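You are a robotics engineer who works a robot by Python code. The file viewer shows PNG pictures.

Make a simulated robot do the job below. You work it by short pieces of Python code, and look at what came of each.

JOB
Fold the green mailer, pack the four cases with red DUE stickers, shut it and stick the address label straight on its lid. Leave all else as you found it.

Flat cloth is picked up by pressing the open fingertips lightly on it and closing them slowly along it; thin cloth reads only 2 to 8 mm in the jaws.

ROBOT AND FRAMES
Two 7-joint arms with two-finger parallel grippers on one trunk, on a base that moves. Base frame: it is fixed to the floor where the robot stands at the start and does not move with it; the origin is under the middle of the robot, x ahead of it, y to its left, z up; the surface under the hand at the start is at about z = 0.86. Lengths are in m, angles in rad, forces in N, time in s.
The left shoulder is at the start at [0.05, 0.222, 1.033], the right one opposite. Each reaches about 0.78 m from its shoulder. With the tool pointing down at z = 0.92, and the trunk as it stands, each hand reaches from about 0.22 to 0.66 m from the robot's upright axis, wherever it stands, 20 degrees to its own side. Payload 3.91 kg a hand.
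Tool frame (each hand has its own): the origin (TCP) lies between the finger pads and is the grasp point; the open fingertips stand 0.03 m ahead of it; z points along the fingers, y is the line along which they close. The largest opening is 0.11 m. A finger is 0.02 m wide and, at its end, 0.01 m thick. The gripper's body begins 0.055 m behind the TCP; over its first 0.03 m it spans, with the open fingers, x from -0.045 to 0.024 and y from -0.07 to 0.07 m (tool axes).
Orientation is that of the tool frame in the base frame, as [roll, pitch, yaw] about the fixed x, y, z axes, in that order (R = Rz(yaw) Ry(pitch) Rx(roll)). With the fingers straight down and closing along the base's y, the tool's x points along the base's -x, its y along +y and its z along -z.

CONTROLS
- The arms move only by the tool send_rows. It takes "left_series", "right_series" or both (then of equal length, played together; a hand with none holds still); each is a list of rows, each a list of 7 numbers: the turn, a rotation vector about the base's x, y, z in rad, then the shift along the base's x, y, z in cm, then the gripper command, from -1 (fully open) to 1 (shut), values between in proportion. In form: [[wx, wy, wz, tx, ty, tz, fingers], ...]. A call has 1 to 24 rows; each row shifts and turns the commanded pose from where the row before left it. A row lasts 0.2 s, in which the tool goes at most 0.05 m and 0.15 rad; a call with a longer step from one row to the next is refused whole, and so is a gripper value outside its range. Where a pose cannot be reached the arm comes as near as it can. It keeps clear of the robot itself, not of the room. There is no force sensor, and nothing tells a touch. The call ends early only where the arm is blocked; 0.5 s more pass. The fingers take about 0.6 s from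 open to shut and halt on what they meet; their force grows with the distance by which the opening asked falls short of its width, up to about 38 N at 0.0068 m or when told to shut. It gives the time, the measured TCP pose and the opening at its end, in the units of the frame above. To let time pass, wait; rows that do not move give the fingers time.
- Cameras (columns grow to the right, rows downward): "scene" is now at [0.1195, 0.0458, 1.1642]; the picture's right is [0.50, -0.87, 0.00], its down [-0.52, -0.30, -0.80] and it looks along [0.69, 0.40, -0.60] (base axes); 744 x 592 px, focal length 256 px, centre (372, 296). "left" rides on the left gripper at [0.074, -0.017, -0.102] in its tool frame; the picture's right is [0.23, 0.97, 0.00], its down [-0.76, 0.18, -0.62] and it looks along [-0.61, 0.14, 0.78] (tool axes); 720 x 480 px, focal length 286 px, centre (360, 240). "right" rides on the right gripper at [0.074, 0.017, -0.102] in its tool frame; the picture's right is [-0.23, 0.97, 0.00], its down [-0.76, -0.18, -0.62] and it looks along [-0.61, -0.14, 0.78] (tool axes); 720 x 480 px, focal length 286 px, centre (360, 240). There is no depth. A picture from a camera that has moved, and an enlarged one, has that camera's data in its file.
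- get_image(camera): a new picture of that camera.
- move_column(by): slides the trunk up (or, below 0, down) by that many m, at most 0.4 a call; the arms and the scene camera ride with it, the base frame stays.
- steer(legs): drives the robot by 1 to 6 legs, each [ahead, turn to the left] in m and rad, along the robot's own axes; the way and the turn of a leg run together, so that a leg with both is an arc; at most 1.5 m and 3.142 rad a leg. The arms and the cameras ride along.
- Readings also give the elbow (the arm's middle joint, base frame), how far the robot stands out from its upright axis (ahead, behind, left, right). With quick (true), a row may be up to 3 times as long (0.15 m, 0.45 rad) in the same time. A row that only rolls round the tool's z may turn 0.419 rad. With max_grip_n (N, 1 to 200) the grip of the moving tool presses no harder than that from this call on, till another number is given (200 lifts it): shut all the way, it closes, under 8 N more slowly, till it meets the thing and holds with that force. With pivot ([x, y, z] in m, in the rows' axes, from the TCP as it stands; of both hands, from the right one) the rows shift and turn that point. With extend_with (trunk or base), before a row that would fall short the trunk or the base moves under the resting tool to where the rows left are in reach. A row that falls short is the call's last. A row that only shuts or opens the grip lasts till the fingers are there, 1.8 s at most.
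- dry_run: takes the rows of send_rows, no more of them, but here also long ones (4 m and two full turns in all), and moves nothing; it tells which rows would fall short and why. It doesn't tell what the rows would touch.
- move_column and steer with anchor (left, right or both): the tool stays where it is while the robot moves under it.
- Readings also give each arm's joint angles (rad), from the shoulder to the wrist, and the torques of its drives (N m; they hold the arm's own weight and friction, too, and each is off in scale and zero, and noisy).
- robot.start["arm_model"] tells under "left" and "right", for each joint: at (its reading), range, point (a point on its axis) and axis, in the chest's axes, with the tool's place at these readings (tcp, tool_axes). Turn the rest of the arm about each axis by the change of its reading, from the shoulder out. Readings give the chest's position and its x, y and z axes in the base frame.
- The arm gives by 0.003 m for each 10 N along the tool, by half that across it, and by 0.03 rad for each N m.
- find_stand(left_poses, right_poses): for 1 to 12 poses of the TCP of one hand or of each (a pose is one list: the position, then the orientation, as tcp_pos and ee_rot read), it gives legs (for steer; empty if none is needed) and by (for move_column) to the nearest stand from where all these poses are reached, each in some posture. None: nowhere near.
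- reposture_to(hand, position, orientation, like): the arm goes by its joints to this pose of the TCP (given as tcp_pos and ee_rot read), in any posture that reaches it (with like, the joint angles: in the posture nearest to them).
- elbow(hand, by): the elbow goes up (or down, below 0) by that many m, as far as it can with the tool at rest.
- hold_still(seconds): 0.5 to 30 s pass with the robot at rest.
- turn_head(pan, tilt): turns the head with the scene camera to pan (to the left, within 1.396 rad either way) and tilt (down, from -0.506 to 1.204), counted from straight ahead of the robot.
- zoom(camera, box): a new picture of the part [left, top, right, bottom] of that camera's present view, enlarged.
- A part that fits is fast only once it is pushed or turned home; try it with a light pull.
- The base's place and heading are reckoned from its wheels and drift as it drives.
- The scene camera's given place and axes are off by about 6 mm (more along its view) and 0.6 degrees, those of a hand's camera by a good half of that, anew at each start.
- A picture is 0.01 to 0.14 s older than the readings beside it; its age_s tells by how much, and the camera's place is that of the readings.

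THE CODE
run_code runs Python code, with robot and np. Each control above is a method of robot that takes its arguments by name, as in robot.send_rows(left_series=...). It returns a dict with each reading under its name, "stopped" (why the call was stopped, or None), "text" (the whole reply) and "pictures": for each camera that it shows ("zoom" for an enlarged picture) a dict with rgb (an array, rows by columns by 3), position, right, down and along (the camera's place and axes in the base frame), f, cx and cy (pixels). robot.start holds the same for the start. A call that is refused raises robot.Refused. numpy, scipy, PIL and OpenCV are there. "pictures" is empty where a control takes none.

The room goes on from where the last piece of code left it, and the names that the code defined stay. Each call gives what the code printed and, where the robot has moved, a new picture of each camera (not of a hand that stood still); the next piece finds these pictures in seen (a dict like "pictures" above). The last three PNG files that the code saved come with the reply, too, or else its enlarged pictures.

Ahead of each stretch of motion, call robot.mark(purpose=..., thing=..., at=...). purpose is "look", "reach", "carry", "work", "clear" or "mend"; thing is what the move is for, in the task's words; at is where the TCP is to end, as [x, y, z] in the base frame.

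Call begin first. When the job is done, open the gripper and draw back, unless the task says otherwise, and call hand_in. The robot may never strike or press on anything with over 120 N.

Request:
begin()

```text
The code runs in /workdir/runs/start0.
t: 0.0
left_tcp_pos: [0.2948, 0.4169, 1.0212]
left_ee_rot: [-3.141, 0.001, 3.142]
left_grip_width: 0.1098
left_joint angles: [0.351, 1.759, 0.154, 1.96, 1.955, -1.96, 0.445]
left_joint torques: [4.16, 8.81, 8.53, -1.97, 0.13, 0.1, 0.01]
left_elbow: [0.0479, 0.5135, 1.0933]
right_tcp_pos: [0.405, 0.0047, 1.0737]
right_ee_rot: [3.14, 0.001, -3.141]
right_grip_width: 0.11
right_joint angles: [1.902, 0.138, -1.216, 1.372, -1.3, 2.011, -1.787]
right_joint torques: [13.69, 0.99, 4.79, -1.08, 0.01, 0.0, -0.08]
right_elbow: [0.3298, -0.245, 1.1353]
trunk travel left (down, up): [-0.275, 0.207]
robot x, y, heading: [0.0013, 0.0029, -0.001]
stands out: [0.448, 0.293, 0.579, 0.312]
chest position: [0.0, 0.0001, 1.0328]
chest axes: [[1.0, 0.0, 0.0], [0.0, 1.0, 0.0], [0.0, 0.0, 1.0]]
head pan, tilt: [0.524, 0.641]
at 0 s; pictures: scene, right, left
```

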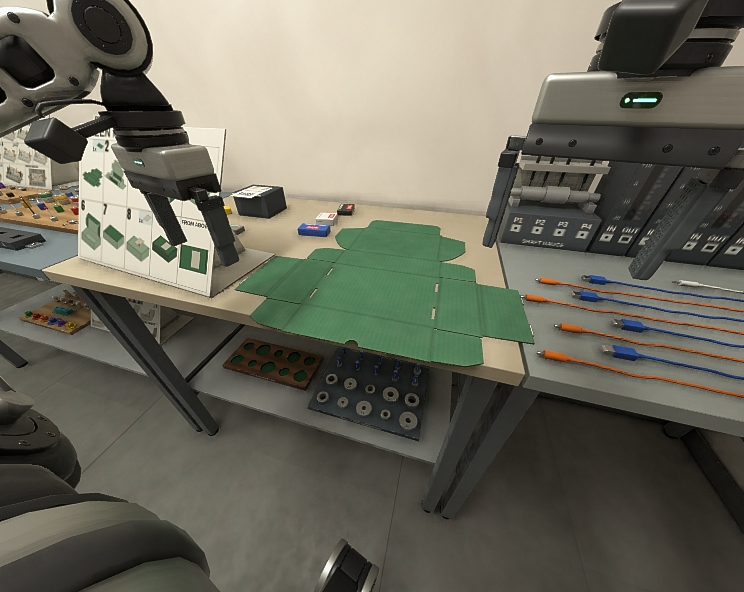

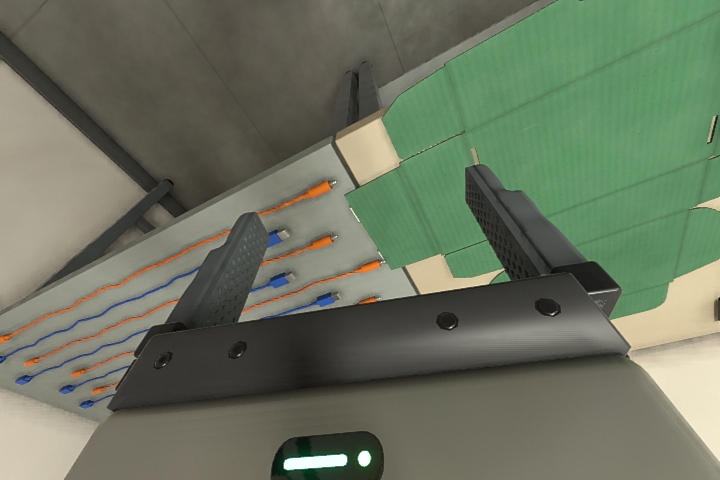

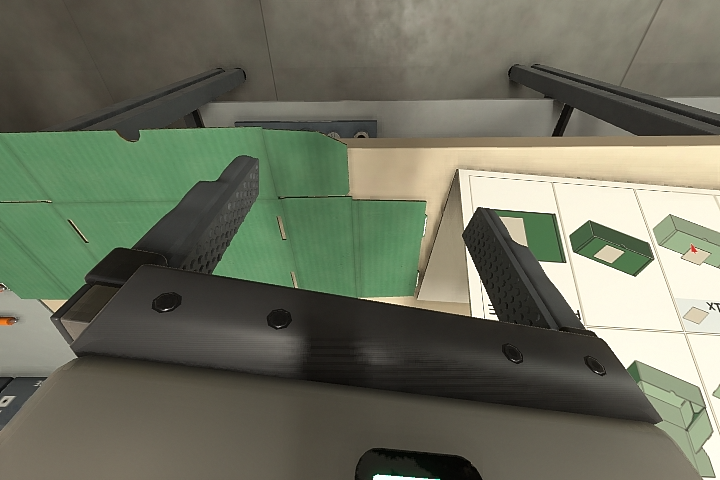

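```python
import json
for k,v in robot.start.items():
    if k not in('pictures','text'): print(k, v)
for c,p in robot.start['pictures'].items():
    print(c,{k:v for k,v in p.items() if k!='rgb'})
r=robot.zoom(camera='scene',box=[60,110,260,310])
r=robot.zoom(camera='scene',box=[210,160,390,280])
r=robot.zoom(camera='scene',box=[220,190,550,390])
```

```text
stopped None
t 0.0
left_tcp_pos [0.2948, 0.4169, 1.0212]
left_ee_rot [-3.141, 0.001, 3.142]
left_grip_width 0.1098
left_joint angles [0.351, 1.759, 0.154, 1.96, 1.955, -1.96, 0.445]
left_joint torques [4.16, 8.81, 8.53, -1.97, 0.13, 0.1, 0.01]
left_elbow [0.0479, 0.5135, 1.0933]
right_tcp_pos [0.405, 0.0047, 1.0737]
right_ee_rot [3.14, 0.001, -3.141]
right_grip_width 0.11
right_joint angles [1.902, 0.138, -1.216, 1.372, -1.3, 2.011, -1.787]
right_joint torques [13.69, 0.99, 4.79, -1.08, 0.01, 0.0, -0.08]
right_elbow [0.3298, -0.245, 1.1353]
trunk travel left (down, up) [-0.275, 0.207]
robot x, y, heading [0.0013, 0.0029, -0.001]
stands out [0.448, 0.293, 0.579, 0.312]
chest position [0.0, 0.0001, 1.0328]
chest axes [[1.0, 0.0, 0.0], [0.0, 1.0, 0.0], [0.0, 0.0, 1.0]]
head pan, tilt [0.524, 0.641]
arm_model {'left': {'at': [0.35133, 1.75999, 0.15446, 1.95983, 1.9539, -1.95931, 0.44593], 'range': [[-1.15192, 2.96706], [-0.40143, 2.56563], [-2.56563, 2.56563], [0.03491, 2.51327], [-2.86234, 2.86234], [-2.00713, 2.00713], [-3.00197, 3.00197]], 'point': [[0.05, 0.1578, 0.0], [0.05, 0.2222, 0.0], [0.0442, 0.3099, 0.0158], [0.0483, 0.514, 0.0622], [0.1306, 0.4951, 0.104], [0.2941, 0.4169, 0.1782], [0.2941, 0.4169, 0.1232]], 'axis': [[0.0, -1.0, 0.0], [0.9389, 0.0, 0.3442], [0.0647, -0.9822, -0.1766], [0.4784, 0.1858, -0.8583], [-0.8349, 0.3993, -0.3789], [-0.4314, -0.9021, -0.0002], [-0.0001, -0.0002, 1.0]], 'slides': [False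, False, False, False, False, False, False], 'tcp': [0.2942, 0.4169, -0.0118], 'tool_axes': [[-1.0, 0.0002, -0.0001], [0.0002, 1.0, 0.0002], [0.0001, 0.0002, -1.0]]}, 'right': {'at': [1.90189, 0.13718, -1.21667, 1.37113, -1.2994, 2.00992, -1.78757], 'range': [[-1.15192, 2.96706], [-0.40143, 2.56563], [-2.56563, 2.56563], [0.03491, 2.51327], [-2.86234, 2.86234], [-2.00713, 2.00713], [-3.00197, 3.00197]], 'point': [[0.05, -0.1578, 0.0], [0.05, -0.2222, 0.0], [0.1336, -0.2344, 0.0288], [0.329, -0.2443, 0.1032], [0.3652, -0.1693, 0.1474], [0.4032, 0.0038, 0.2308], [0.4032, 0.0038, 0.1758]], 'axis': [[0.0, -1.0, 0.0], [0.3251, 0.0, -0.9457], [0.9368, -0.1367, 0.3221], [-0.3498, -0.3435, 0.8716], [0.1942, 0.8836, 0.4261], [-0.9767, 0.2146, 0.0002], [0.0, 0.0011, -1.0]], 'slides': [False, False, False, False, False, False, False], 'tcp': [0.4032, 0.004, 0.0408], 'tool_axes': [[-1.0, -0.0006, 0.0], [-0.0006, 1.0, 0.0011], [0.0, 0.0011, -1.0]]}}
scene {'position': array([0.1195, 0.0458, 1.1642]), 'right': array([ 0.4998, -0.8661,  0.    ]), 'down': array([-0.5179, -0.2988, -0.8015]), 'along': array([ 0.6943,  0.4006, -0.5979]), 'f': 255.7, 'cx': 372.0, 'cy': 296.0, 'age_s': 0.052}
right {'position': array([0.3292, 0.0218, 1.1769]), 'right': array([0.226 , 0.9741, 0.0016]), 'down': array([ 0.7604, -0.1774,  0.6247]), 'along': array([ 0.6089, -0.1401, -0.7808]), 'f': 285.5, 'cx': 360.0, 'cy': 240.0, 'age_s': 0.028}
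left {'position': array([0.2198, 0.4001, 1.1227]), 'right': array([-0.2267,  0.974 , -0.0012]), 'down': array([0.7612, 0.178 , 0.6237]), 'along': array([ 0.6076,  0.1405, -0.7817]), 'f': 285.5, 'cx': 360.0, 'cy': 240.0, 'age_s': 0.03}
at 0 s; pictures: 002_zoom.png, 003_zoom.png, 004_zoom.png
```

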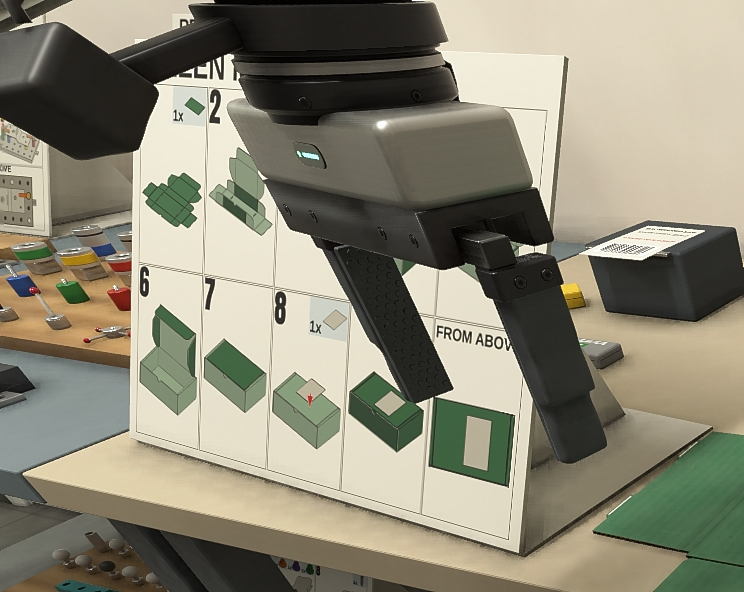

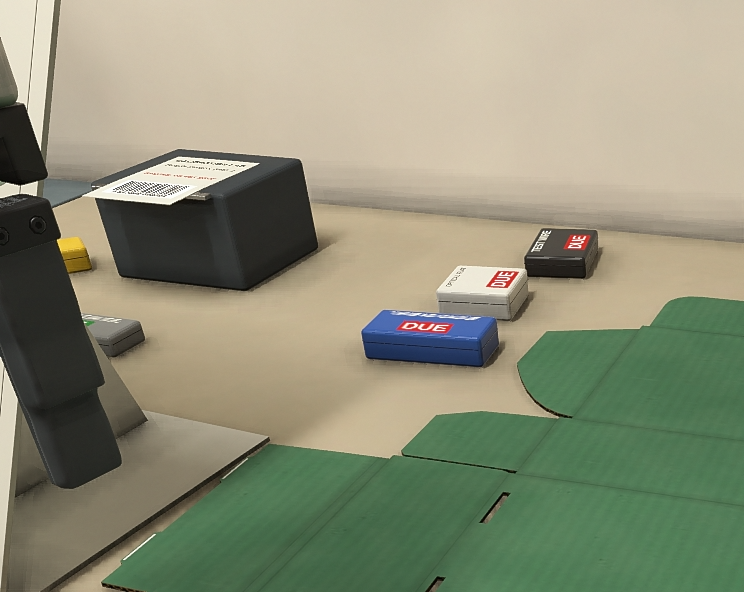

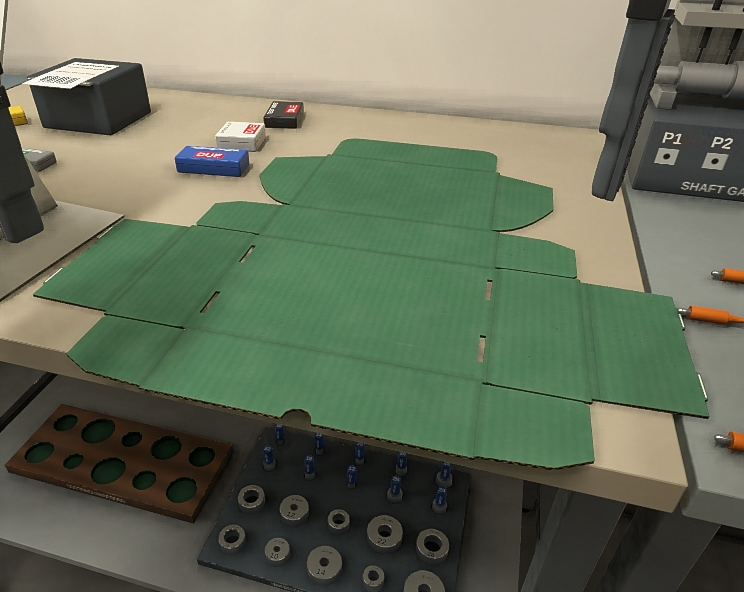

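```python
r=robot.zoom(camera='scene',box=[70,120,160,210])
r=robot.zoom(camera='scene',box=[70,190,220,300])
r=robot.zoom(camera='left',box=[430,150,720,480])
```

```text
at 0 s; pictures: 005_zoom.png, 006_zoom.png, 007_zoom.png
```

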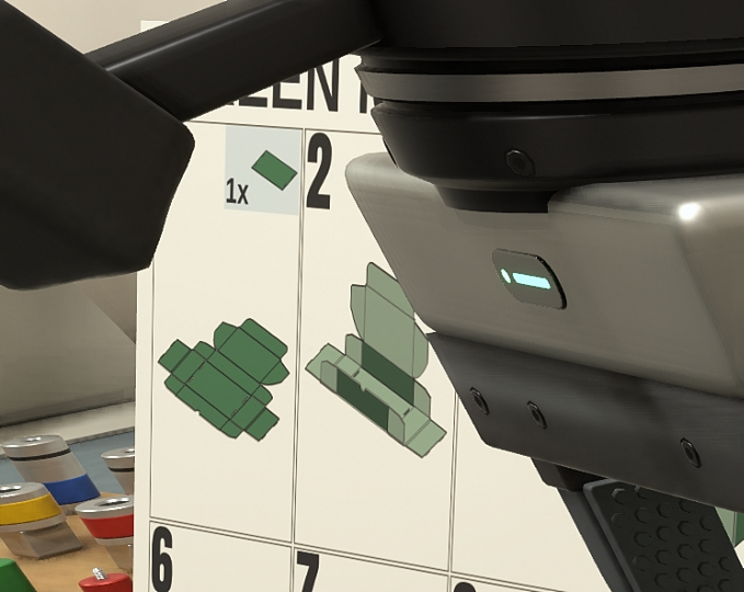

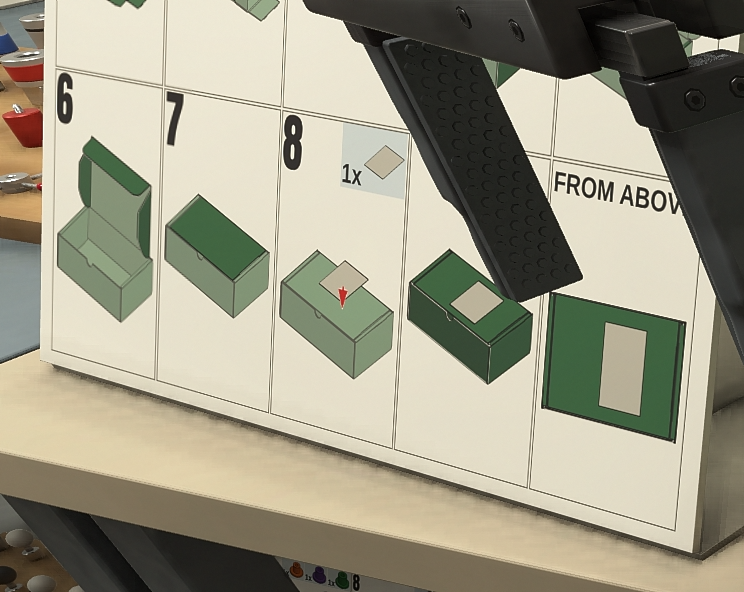

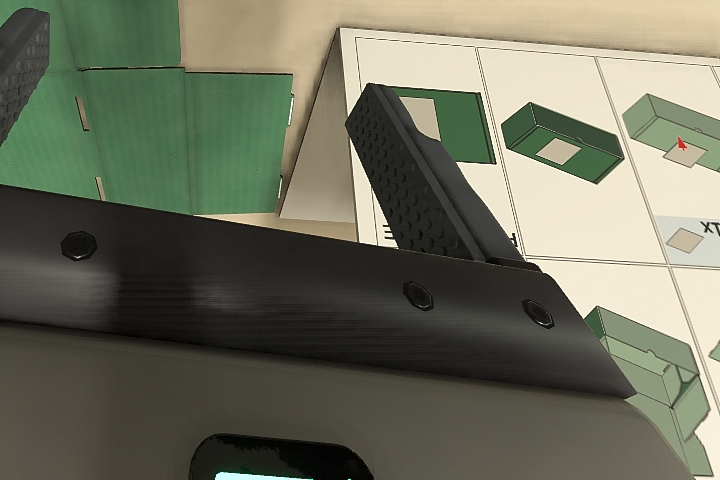

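```python
import cv2
from PIL import Image
from scipy.spatial.transform import Rotation as Rot
def ray(p,u,v):
    d=p['along']+p['right']*(u-p['cx'])/p['f']+p['down']*(v-p['cy'])/p['f']
    return d/np.linalg.norm(d)
def hit(p,u,v,z):
    d=ray(p,u,v); o=p['position']; return o+d*(z-o[2])/d[2]
def proj(p,X):
    X=np.asarray(X,float); d=X-p['position']
    zz=d@p['along']
    return np.stack([p['cx']+p['f']*(d@p['right'])/zz,p['cy']+p['f']*(d@p['down'])/zz],-1)
def tri(obs):
    A=np.zeros((3,3));b=np.zeros(3)
    for p,u,v in obs:
        d=ray(p,u,v);M=np.eye(3)-np.outer(d,d);A+=M;b+=M@p['position']
    X=np.linalg.solve(A,b)
    return X,[np.round(proj(p,X)-[u,v],1) for p,u,v in obs]
def ortho(p,z,x0,x1,y0,y1,res=0.001,grid=0.05):
    xs=np.arange(x1,x0,-res); ys=np.arange(y1,y0,-res)
    X,Y=np.meshgrid(xs,ys,indexing='ij')
    P=np.stack([X,Y,np.full_like(X,z)],-1)
    uv=proj(p,P).astype(np.float32)
    im=cv2.remap(np.ascontiguousarray(p['rgb']),uv[...,0],uv[...,1],cv2.INTER_CUBIC)
    im[((P-p['position'])@p['along'])<0.01]=0
    if grid:
        for x in np.arange(np.ceil(x0/grid)*grid,x1,grid):
            r=int(round((x1-x)/res)); 
            if r<im.shape[0]:
                im[r,::4]=(255,255,0); cv2.putText(im,'%.2f'%x,(2,r-2),0,0.4,(255,0,0),1)
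        for y in np.arange(np.ceil(y0/grid)*grid,y1,grid):
            c=int(round((y1-y)/res)); 
            if c<im.shape[1]:
                im[::4,c]=(255,255,0); cv2.putText(im,'%.2f'%y,(c+2,12),0,0.4,(255,0,0),1)
    return im
def save(im,n): Image.fromarray(im).save(n)
S0=robot.start['pictures']
zs=robot.zoom(camera='scene',box=[220,190,550,390])['pictures']['zoom']
save(ortho(zs,0.863,0.25,0.85,-0.1,0.7,0.0008),'o_scene.png')
save(ortho(S0['right'],0.863,0.25,0.85,-0.1,0.7,0.0008),'o_right.png')
save(ortho(S0['left'],0.863,0.25,0.85,-0.1,0.7,0.0008),'o_left.png')
```

```text
at 0 s; pictures: o_scene.png, o_right.png, o_left.png
```

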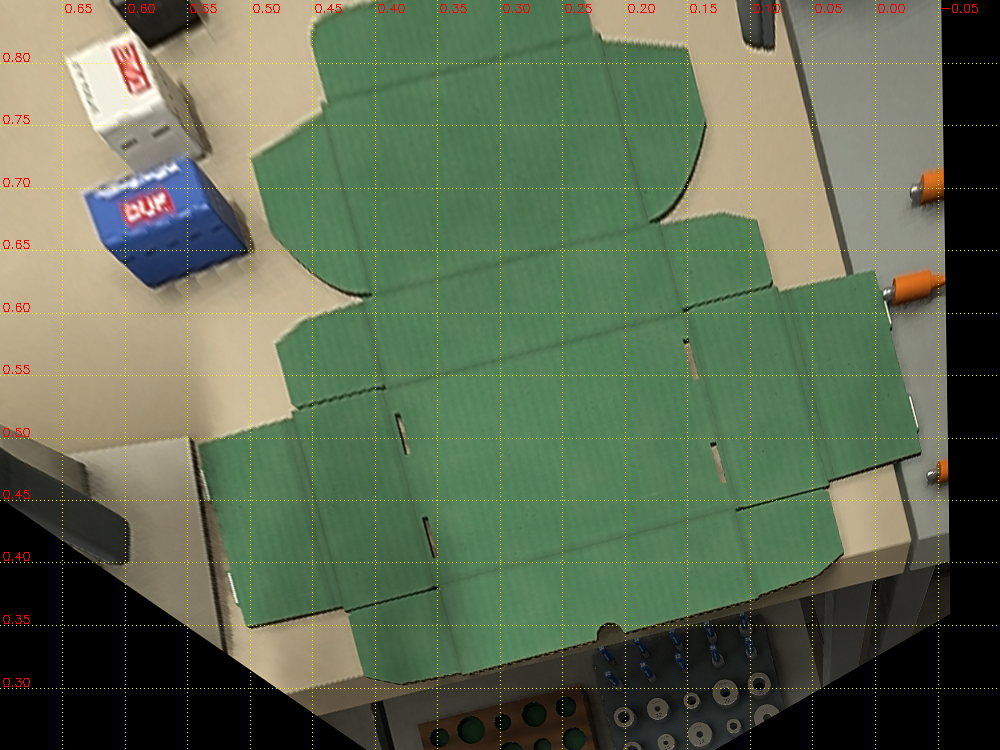

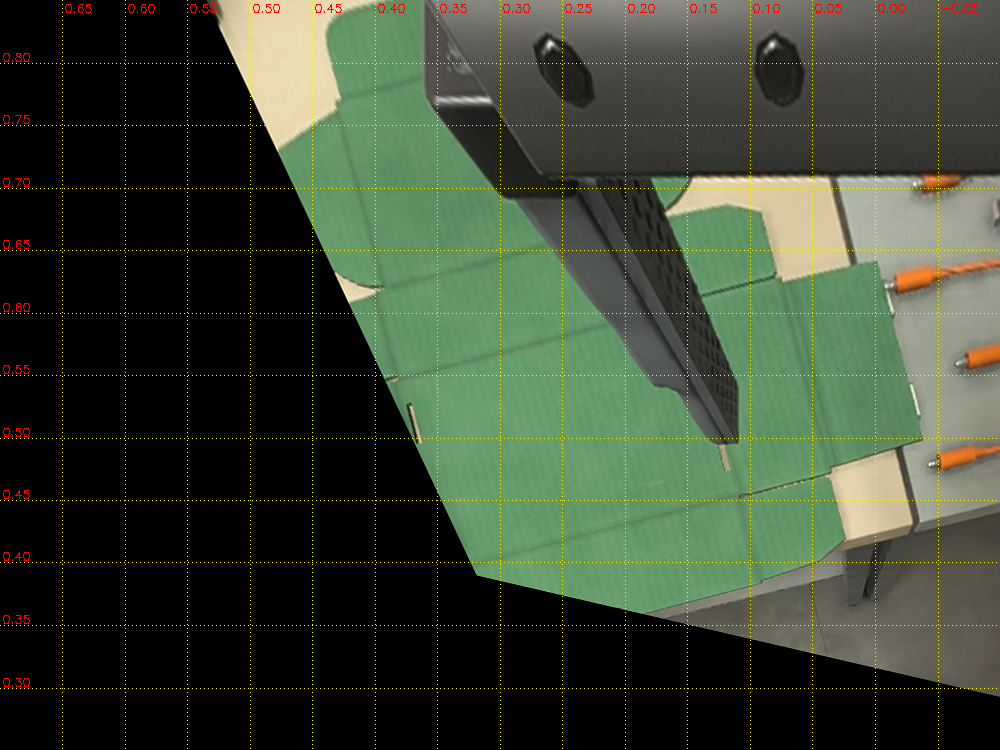

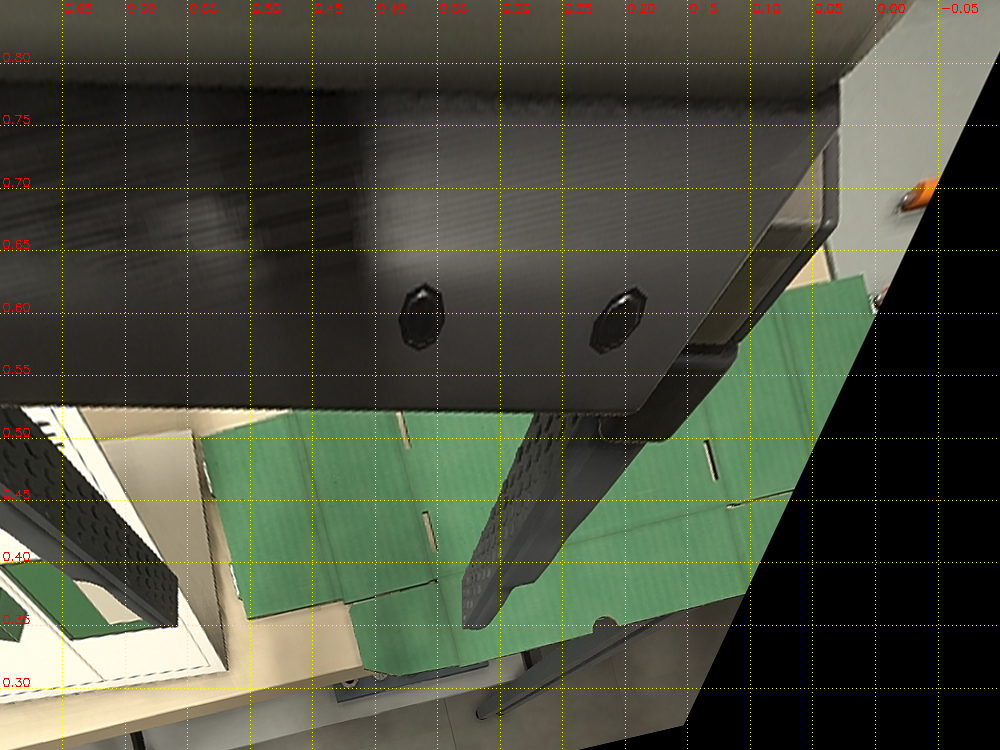

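```python
z1=robot.zoom(camera='scene',box=[420,270,544,380])['pictures']['zoom']
z2=robot.zoom(camera='scene',box=[225,245,349,350])['pictures']['zoom']
z3=robot.zoom(camera='scene',box=[380,205,504,305])['pictures']['zoom']
```

```text
at 0 s; pictures: 009_zoom.png, 010_zoom.png, 011_zoom.png
```

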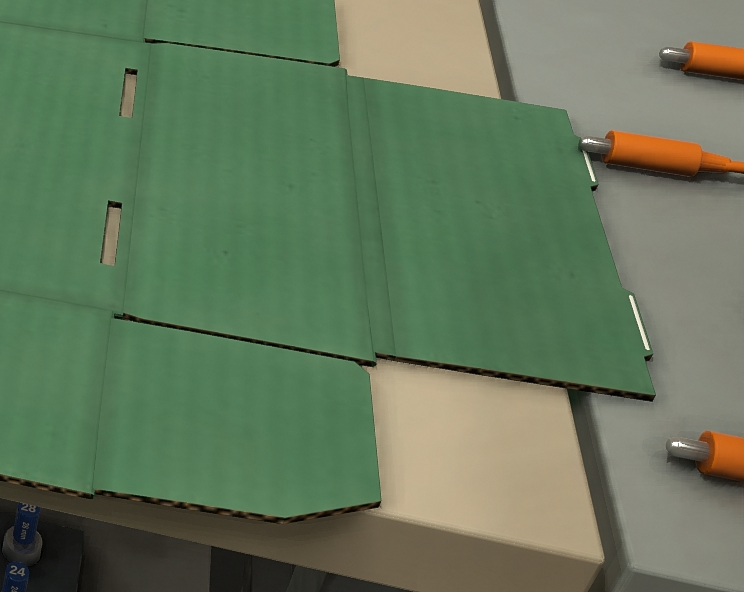

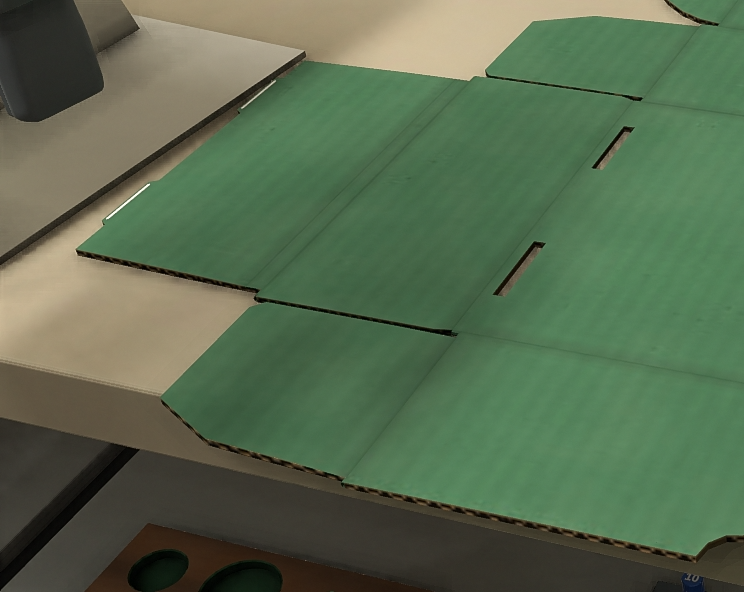

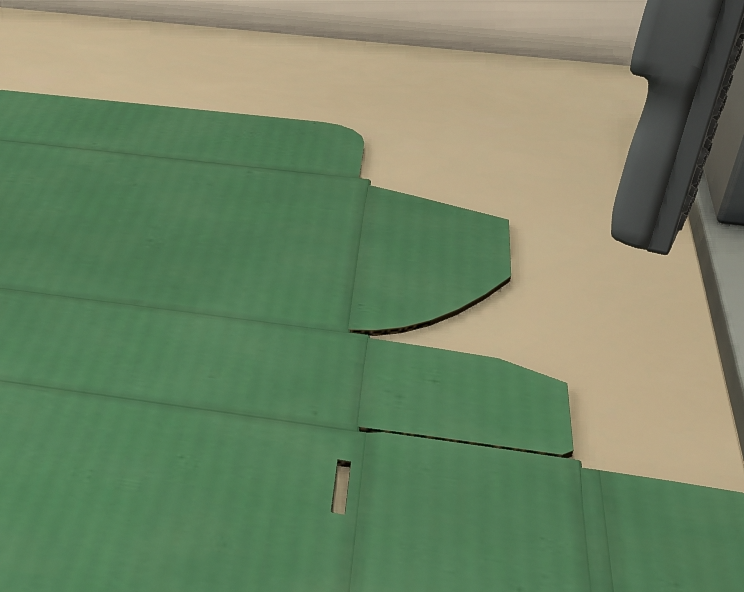

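```python
z4=robot.zoom(camera='right',box=[320,90,530,290])['pictures']['zoom']
z5=robot.zoom(camera='left',box=[250,120,490,310])['pictures']['zoom']
z6=robot.zoom(camera='left',box=[0,110,240,310])['pictures']['zoom']
```

```text
at 0 s; pictures: 012_zoom.png, 013_zoom.png, 014_zoom.png
```

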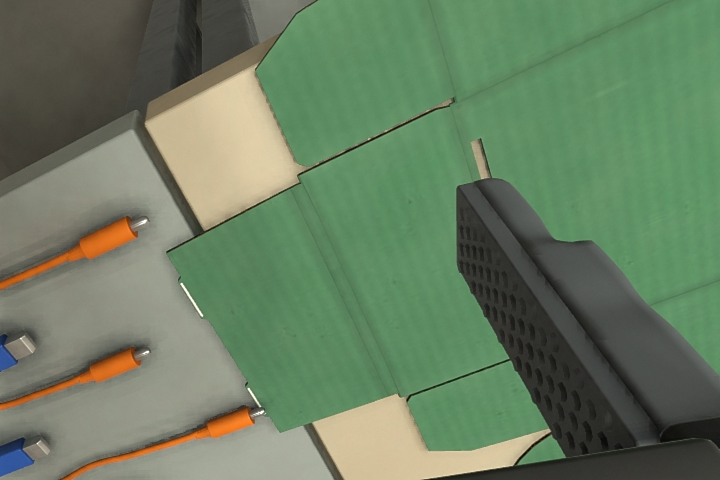

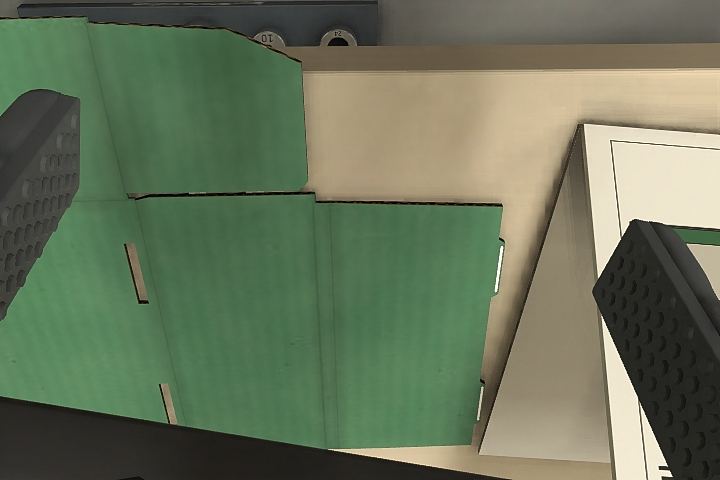

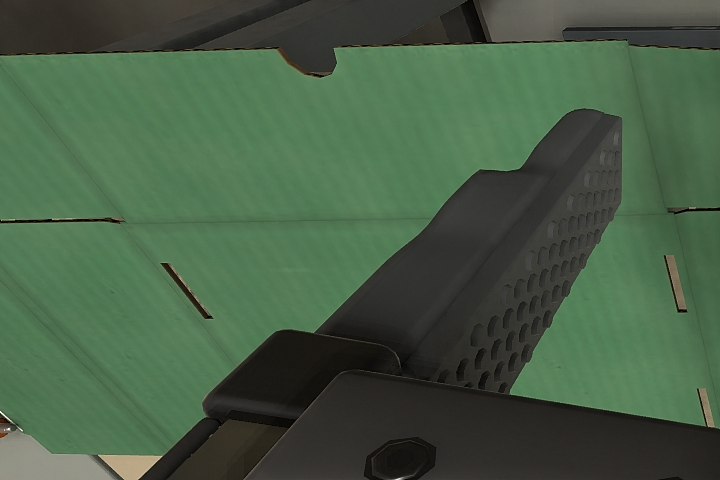

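```python
np.set_printoptions(precision=4,suppress=True,linewidth=160)
pts={'A':[(z1,655,395),(z4,167,253)],'B':[(z1,114,314),(z4,454,100),(z6,123,220)],'B2':[(z4,454,100),(z6,123,220)],
'C':[(z1,108,265),(z4,475,140),(z6,166,263)],'C2':[(z4,475,140),(z6,166,263)],'D':[(z2,77,250),(z5,502,206)],'E':[(z2,499,295),(z5,129,243),(z6,670,256)],
'F':[(z2,455,333),(z5,128,197),(z6,669,211)],'G':[(z1,381,500),(z4,256,70)]}
for k,o in pts.items():
    X,e=tri(o); print(k,X,e,[hit(p,u,v,0.863)[:2] for p,u,v in o])
```

```text
A [ 0.5086 -0.0408  0.8471] [array([-2.4, -0.9]), array([-1.2,  0.2])] [array([ 0.4891, -0.0371]), array([ 0.5   , -0.0372])]
B [0.4535 0.1116 0.8552] [array([ 7.6, -3. ]), array([ 0.8, -6.9]), array([4.6, 3. ])] [array([0.4426, 0.1115]), array([0.4535, 0.109 ]), array([0.4454, 0.1186])]
B2 [0.4544 0.1102 0.8555] [array([-2., -4.]), array([1.5, 4.5])] [array([0.4535, 0.109 ]), array([0.4454, 0.1186])]
C [0.4751 0.1212 0.8552] [array([ 7.1, -3.1]), array([ 0.7, -6.2]), array([3.9, 2.4])] [array([0.4636, 0.1208]), array([0.4746, 0.1185]), array([0.4666, 0.1281])]
C2 [0.476  0.1199 0.8556] [array([-1.8, -3.5]), array([1. , 3.8])] [array([0.4746, 0.1185]), array([0.4666, 0.1281])]
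D [0.3523 0.5029 0.863 ] [array([ 6.3, -5.7]), array([ 3.1, -6.4])] [array([0.3489, 0.5017]), array([0.3555, 0.5028])]
E [0.4087 0.3532 0.8623] [array([ 4.2, -6.4]), array([ 1.7, -2.3]), array([ 0.2, -3.4])] [array([0.4044, 0.3513]), array([0.4095, 0.3527]), array([0.41  , 0.3534])]
F [0.3851 0.3516 0.8624] [array([ 5.2, -7.2]), array([ 1.9, -3.4]), array([ 0.4, -3.2])] [array([0.3808, 0.3499]), array([0.3865, 0.3511]), array([0.3863, 0.3517])]
G [0.4254 0.0242 0.8463] [array([-1.3, -0.8]), array([-0.9,  0.2])] [array([0.4093, 0.025 ]), array([0.4206, 0.0245])]
at 0 s; pictures: none, as the robot has not moved
```

```python
AM=robot.start['arm_model']
def rv(a,t): return Rot.from_rotvec(np.asarray(a)*t).as_matrix()
def fk(h,q,full=False):
    m=AM[h]; R=np.eye(3); t=np.zeros(3); P=[];A=[]
    for i in range(7):
        p=np.array(m['point'][i]); a=np.array(m['axis'][i]); a=a/np.linalg.norm(a)
        P.append(R@p+t); A.append(R@a)
        Ri=rv(a,q[i]-m['at'][i])
        t=R@(p-Ri@p)+t; R=R@Ri
    pos=R@np.array(m['tcp'])+t; Rt=R@np.array(m['tool_axes']).T
    return (pos,Rt,np.array(P),np.array(A)) if full else (pos,Rt)
for h in('left','right'):
    pos,Rt,P,A=fk(h,robot.start[h+'_joint angles'],True); print(h,pos,P)
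    print(np.linalg.norm(P[3]-P[1]),np.linalg.norm(P[5]-P[3]),np.linalg.norm(pos-P[5]))
p=S0['scene']
for n,(u,v) in dict(edgeR=(523,376),edgeL=(44,270),blue=(314,235),white=(325,224),black=(345,215),printerFL=(238,214),printerFR=(270,218),printerBR=(287,209),yellow=(228,215),boardR=(212,297),boardL=(78,259),plateB=(275,255),back=(480,213)).items():
    X=hit(p,u,v,0.856); th=np.radians(13.5)
    print(n,X,'a,b',X[0]*np.cos(th)+X[1]*np.sin(th),-X[0]*np.sin(th)+X[1]*np.cos(th))
print(robot.start['text'][:300])
print([m for m in dir(robot) if not m.startswith('_')])
```

```text
left [ 0.294   0.4167 -0.0122] [[0.05   0.1578 0.    ]
 [0.05   0.2222 0.    ]
 [0.0442 0.3099 0.0157]
 [0.0484 0.5141 0.0619]
 [0.1308 0.4952 0.1037]
 [0.2943 0.417  0.1778]
 [0.2942 0.4169 0.1228]]
0.29836046872730787 0.28862094520318454 0.19000002632117236
right [0.4032 0.0036 0.041 ] [[ 0.05   -0.1578  0.    ]
 [ 0.05   -0.2222  0.    ]
 [ 0.1336 -0.2345  0.0288]
 [ 0.329  -0.2445  0.1032]
 [ 0.3651 -0.1696  0.1475]
 [ 0.4031  0.0035  0.231 ]
 [ 0.4031  0.0035  0.176 ]]
0.29829457137514226 0.288688432702259 0.1900001052631314
edgeR [ 0.42   -0.0284  0.856 ] a,b 0.4017475790855822 -0.1256691553989428
edgeL [0.1827 0.9661 0.856 ] a,b 0.40314885397192934 0.8967481326986918
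blue [0.6534 0.5523 0.856 ] a,b 0.7642439588175131 0.38449348068725625
white [0.7391 0.579  0.856 ] a,b 0.8538171585412732 0.3904576929269351
black [0.8412 0.5714 0.856 ] a,b 0.9513983935527255 0.3592711119419072
printerFL [0.6606 0.905  0.856 ] a,b 0.8536293581644174 0.7258053908609157
printerFR [0.6889 0.7759 0.856 ] a,b 0.8509982647293172 0.5936844433985169
printerBR [0.7871 0.7947 0.856 ] a,b 0.9508227194323946 0.5889859141983312
yellow [0.6364 0.9265 0.856 ] a,b 0.8350545513961539 0.7523451789837614
boardR [0.3141 0.5285 0.856 ] a,b 0.4288200039879852 0.44059021259071973
boardL [0.2439 0.9665 0.856 ] a,b 0.46282144630045224 0.8828475411137316
plateB [0.5054 0.556  0.856 ] a,b 0.6212518120907047 0.42267602851314
back [1.0991 0.1661 0.856 ] a,b 1.1075301216037265 -0.09512382868156152
t: 0.0
left_tcp_pos: [0.2948, 0.4169, 1.0212]
left_ee_rot: [-3.141, 0.001, 3.142]
left_grip_width: 0.1098
left_joint angles: [0.351, 1.759, 0.154, 1.96, 1.955, -1.96, 0.445]
left_joint torques: [4.16, 8.81, 8.53, -1.97, 0.13, 0.1, 0.01]
left_elbow: [0.0479, 0.5135, 1.0933]
right_tcp_pos: [0.405, 0.0
['Refused', 'start']
at 0 s; pictures: none, as the robot has not moved
```

```python
robot.mark(purpose='look',thing='floor between the base and the table',at=[0.405,0.005,1.074])
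r=robot.turn_head(pan=0.2,tilt=1.15)
print(r['text'])
pd=r['pictures'].get('scene') or robot.get_image(camera='scene')['pictures']['scene']
print({k:v for k,v in pd.items() if k!='rgb'})
```

```text
t: 1.3
left_tcp_pos: [0.2948, 0.4169, 1.0212]
left_ee_rot: [-3.141, 0.001, 3.142]
left_grip_width: 0.1098
left_joint angles: [0.351, 1.759, 0.154, 1.96, 1.955, -1.96, 0.447]
left_joint torques: [4.19, 8.77, 8.53, -2.0, 0.11, 0.09, 0.02]
left_elbow: [0.0479, 0.5135, 1.0933]
right_tcp_pos: [0.405, 0.0047, 1.0737]
right_ee_rot: [3.14, 0.001, -3.141]
right_grip_width: 0.11
right_joint angles: [1.902, 0.138, -1.216, 1.372, -1.3, 2.011, -1.787]
right_joint torques: [13.45, 0.72, 4.63, -0.99, 0.04, 0.01, -0.11]
right_elbow: [0.3298, -0.245, 1.1353]
trunk travel left (down, up): [-0.275, 0.207]
robot x, y, heading: [0.0013, 0.0029, -0.001]
stands out: [0.448, 0.293, 0.579, 0.312]
chest position: [0.0, 0.0001, 1.0328]
chest axes: [[1.0, 0.0, 0.0], [0.0, 1.0, 0.0], [0.0, 0.0, 1.0]]
head pan, tilt: [0.202, 1.148]
{'position': array([0.1008, 0.0124, 1.1243]), 'right': array([ 0.201 , -0.9796,  0.    ]), 'down': array([-0.8938, -0.1834, -0.4093]), 'along': array([ 0.401 ,  0.0823, -0.9124]), 'f': 255.7, 'cx': 372.0, 'cy': 296.0, 'age_s': 0.021}
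at 1 s; pictures: scene
```

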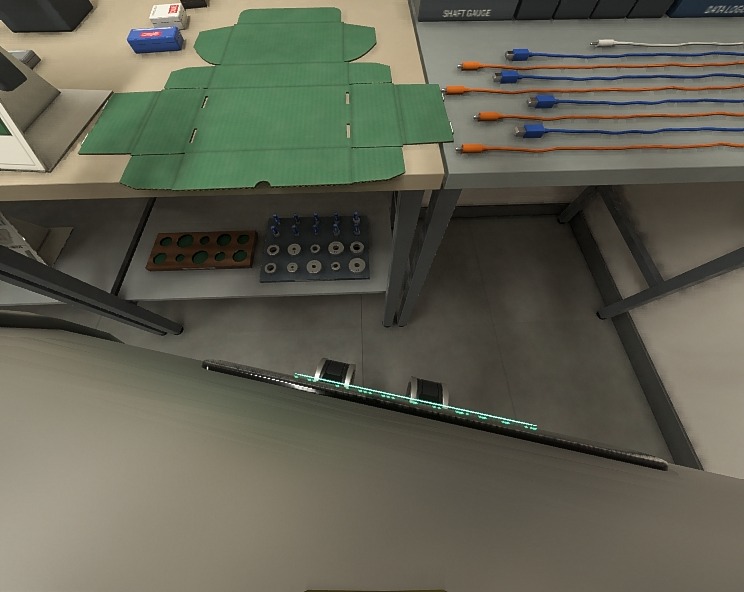

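```python
TH=np.radians(13.5)
def ab(X,th=None):
    th=TH if th is None else th
    return np.array([X[0]*np.cos(th)+X[1]*np.sin(th),-X[0]*np.sin(th)+X[1]*np.cos(th),X[2]])
for n,(u,v,z) in dict(c1=(335,360,0.08),c2=(428,378,0.08),legR=(388,326,0),legR2=(403,326,0),legL=(180,334,0),legN=(603,318,0)).items():
    X=hit(pd,u,v,z); print(n,X,ab(X))
X,e=tri([(pd,385,292),(S0['scene'],434,460)]); print('shelf corner',X,ab(X),e)
X,e=tri([(pd,260,282),(S0['scene'],307,408)]); print('tray corner',X,ab(X),e)
print(hit(pd,370,393,0.95),hit(pd,370,393,1.0))
zd=robot.zoom(camera='scene',box=[60,0,480,210])['pictures']['zoom']
```

```text
c1 [0.2533 0.1957 0.08  ] [0.292  0.1312 0.08  ]
c2 [ 0.2593 -0.1788  0.08  ] [ 0.2104 -0.2344  0.08  ]
legR [0.4622 0.0118 0.    ] [ 0.4522 -0.0964  0.    ]
legR2 [ 0.476  -0.0555  0.    ] [ 0.4499 -0.1651  0.    ]
legL [0.2362 0.9257 0.    ] [0.4458 0.845  0.    ]
legN [ 0.7008 -0.9587  0.    ] [ 0.4576 -1.0958  0.    ]
shelf corner [0.5316 0.0465 0.2111] [ 0.5278 -0.0789  0.2111] [array([ 0.5, -0.4]), array([-0.7,  0.3])]
tray corner [0.4034 0.4514 0.3766] [0.4976 0.3448 0.3766] [array([-0.4,  0.3]), array([ 0.5, -0.2])]
[0.1107 0.0157 0.95  ] [0.1078 0.0148 1.    ]
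at 1 s; pictures: 018_zoom.png
```

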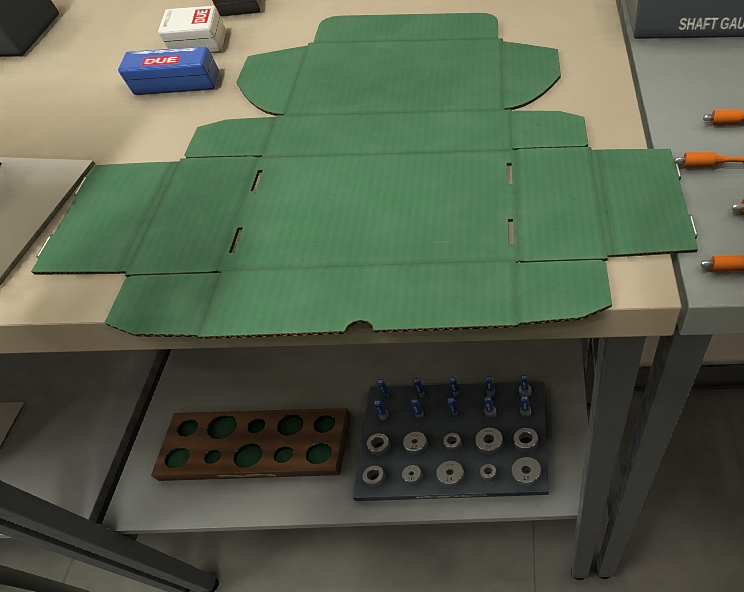

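```python
def W(a,b,z,th=None):
    th=TH if th is None else th
    return np.array([a*np.cos(th)-b*np.sin(th),a*np.sin(th)+b*np.cos(th),z])
def orthoT(p,z,a0,a1,b0,b1,res=0.001,grid=0.05,F=None):
    xs=np.arange(a1,a0,-res); ys=np.arange(b1,b0,-res)
    A,B=np.meshgrid(xs,ys,indexing='ij')
    P=np.moveaxis((F or W)(A,B,np.full_like(A,z)),0,-1)
    uv=proj(p,P).astype(np.float32)
    im=cv2.remap(np.ascontiguousarray(p['rgb']),uv[...,0],uv[...,1],cv2.INTER_CUBIC)
    im[((P-p['position'])@p['along'])<0.01]=0
    if grid:
        for x in np.arange(np.ceil(a0/grid)*grid,a1,grid):
            r=int(round((a1-x)/res))
            if r<im.shape[0]:
                im[r,::5]=(255,255,0); cv2.putText(im,'%.2f'%x,(2,r-2),0,0.4,(255,0,0),1)
        for y in np.arange(np.ceil(b0/grid)*grid,b1,grid):
            c=int(round((b1-y)/res))
            if c<im.shape[1]:
                im[::5,c]=(255,255,0); cv2.putText(im,'%.2f'%y,(c+2,12),0,0.4,(255,0,0),1)
    return im
save(orthoT(zd,0.858,0.35,0.97,-0.2,0.5,0.0005),'o1.png')
save(orthoT(zs,0.858,0.35,0.97,-0.2,0.5,0.0005),'o2.png')
```

```text
at 1 s; pictures: o1.png, o2.png
```

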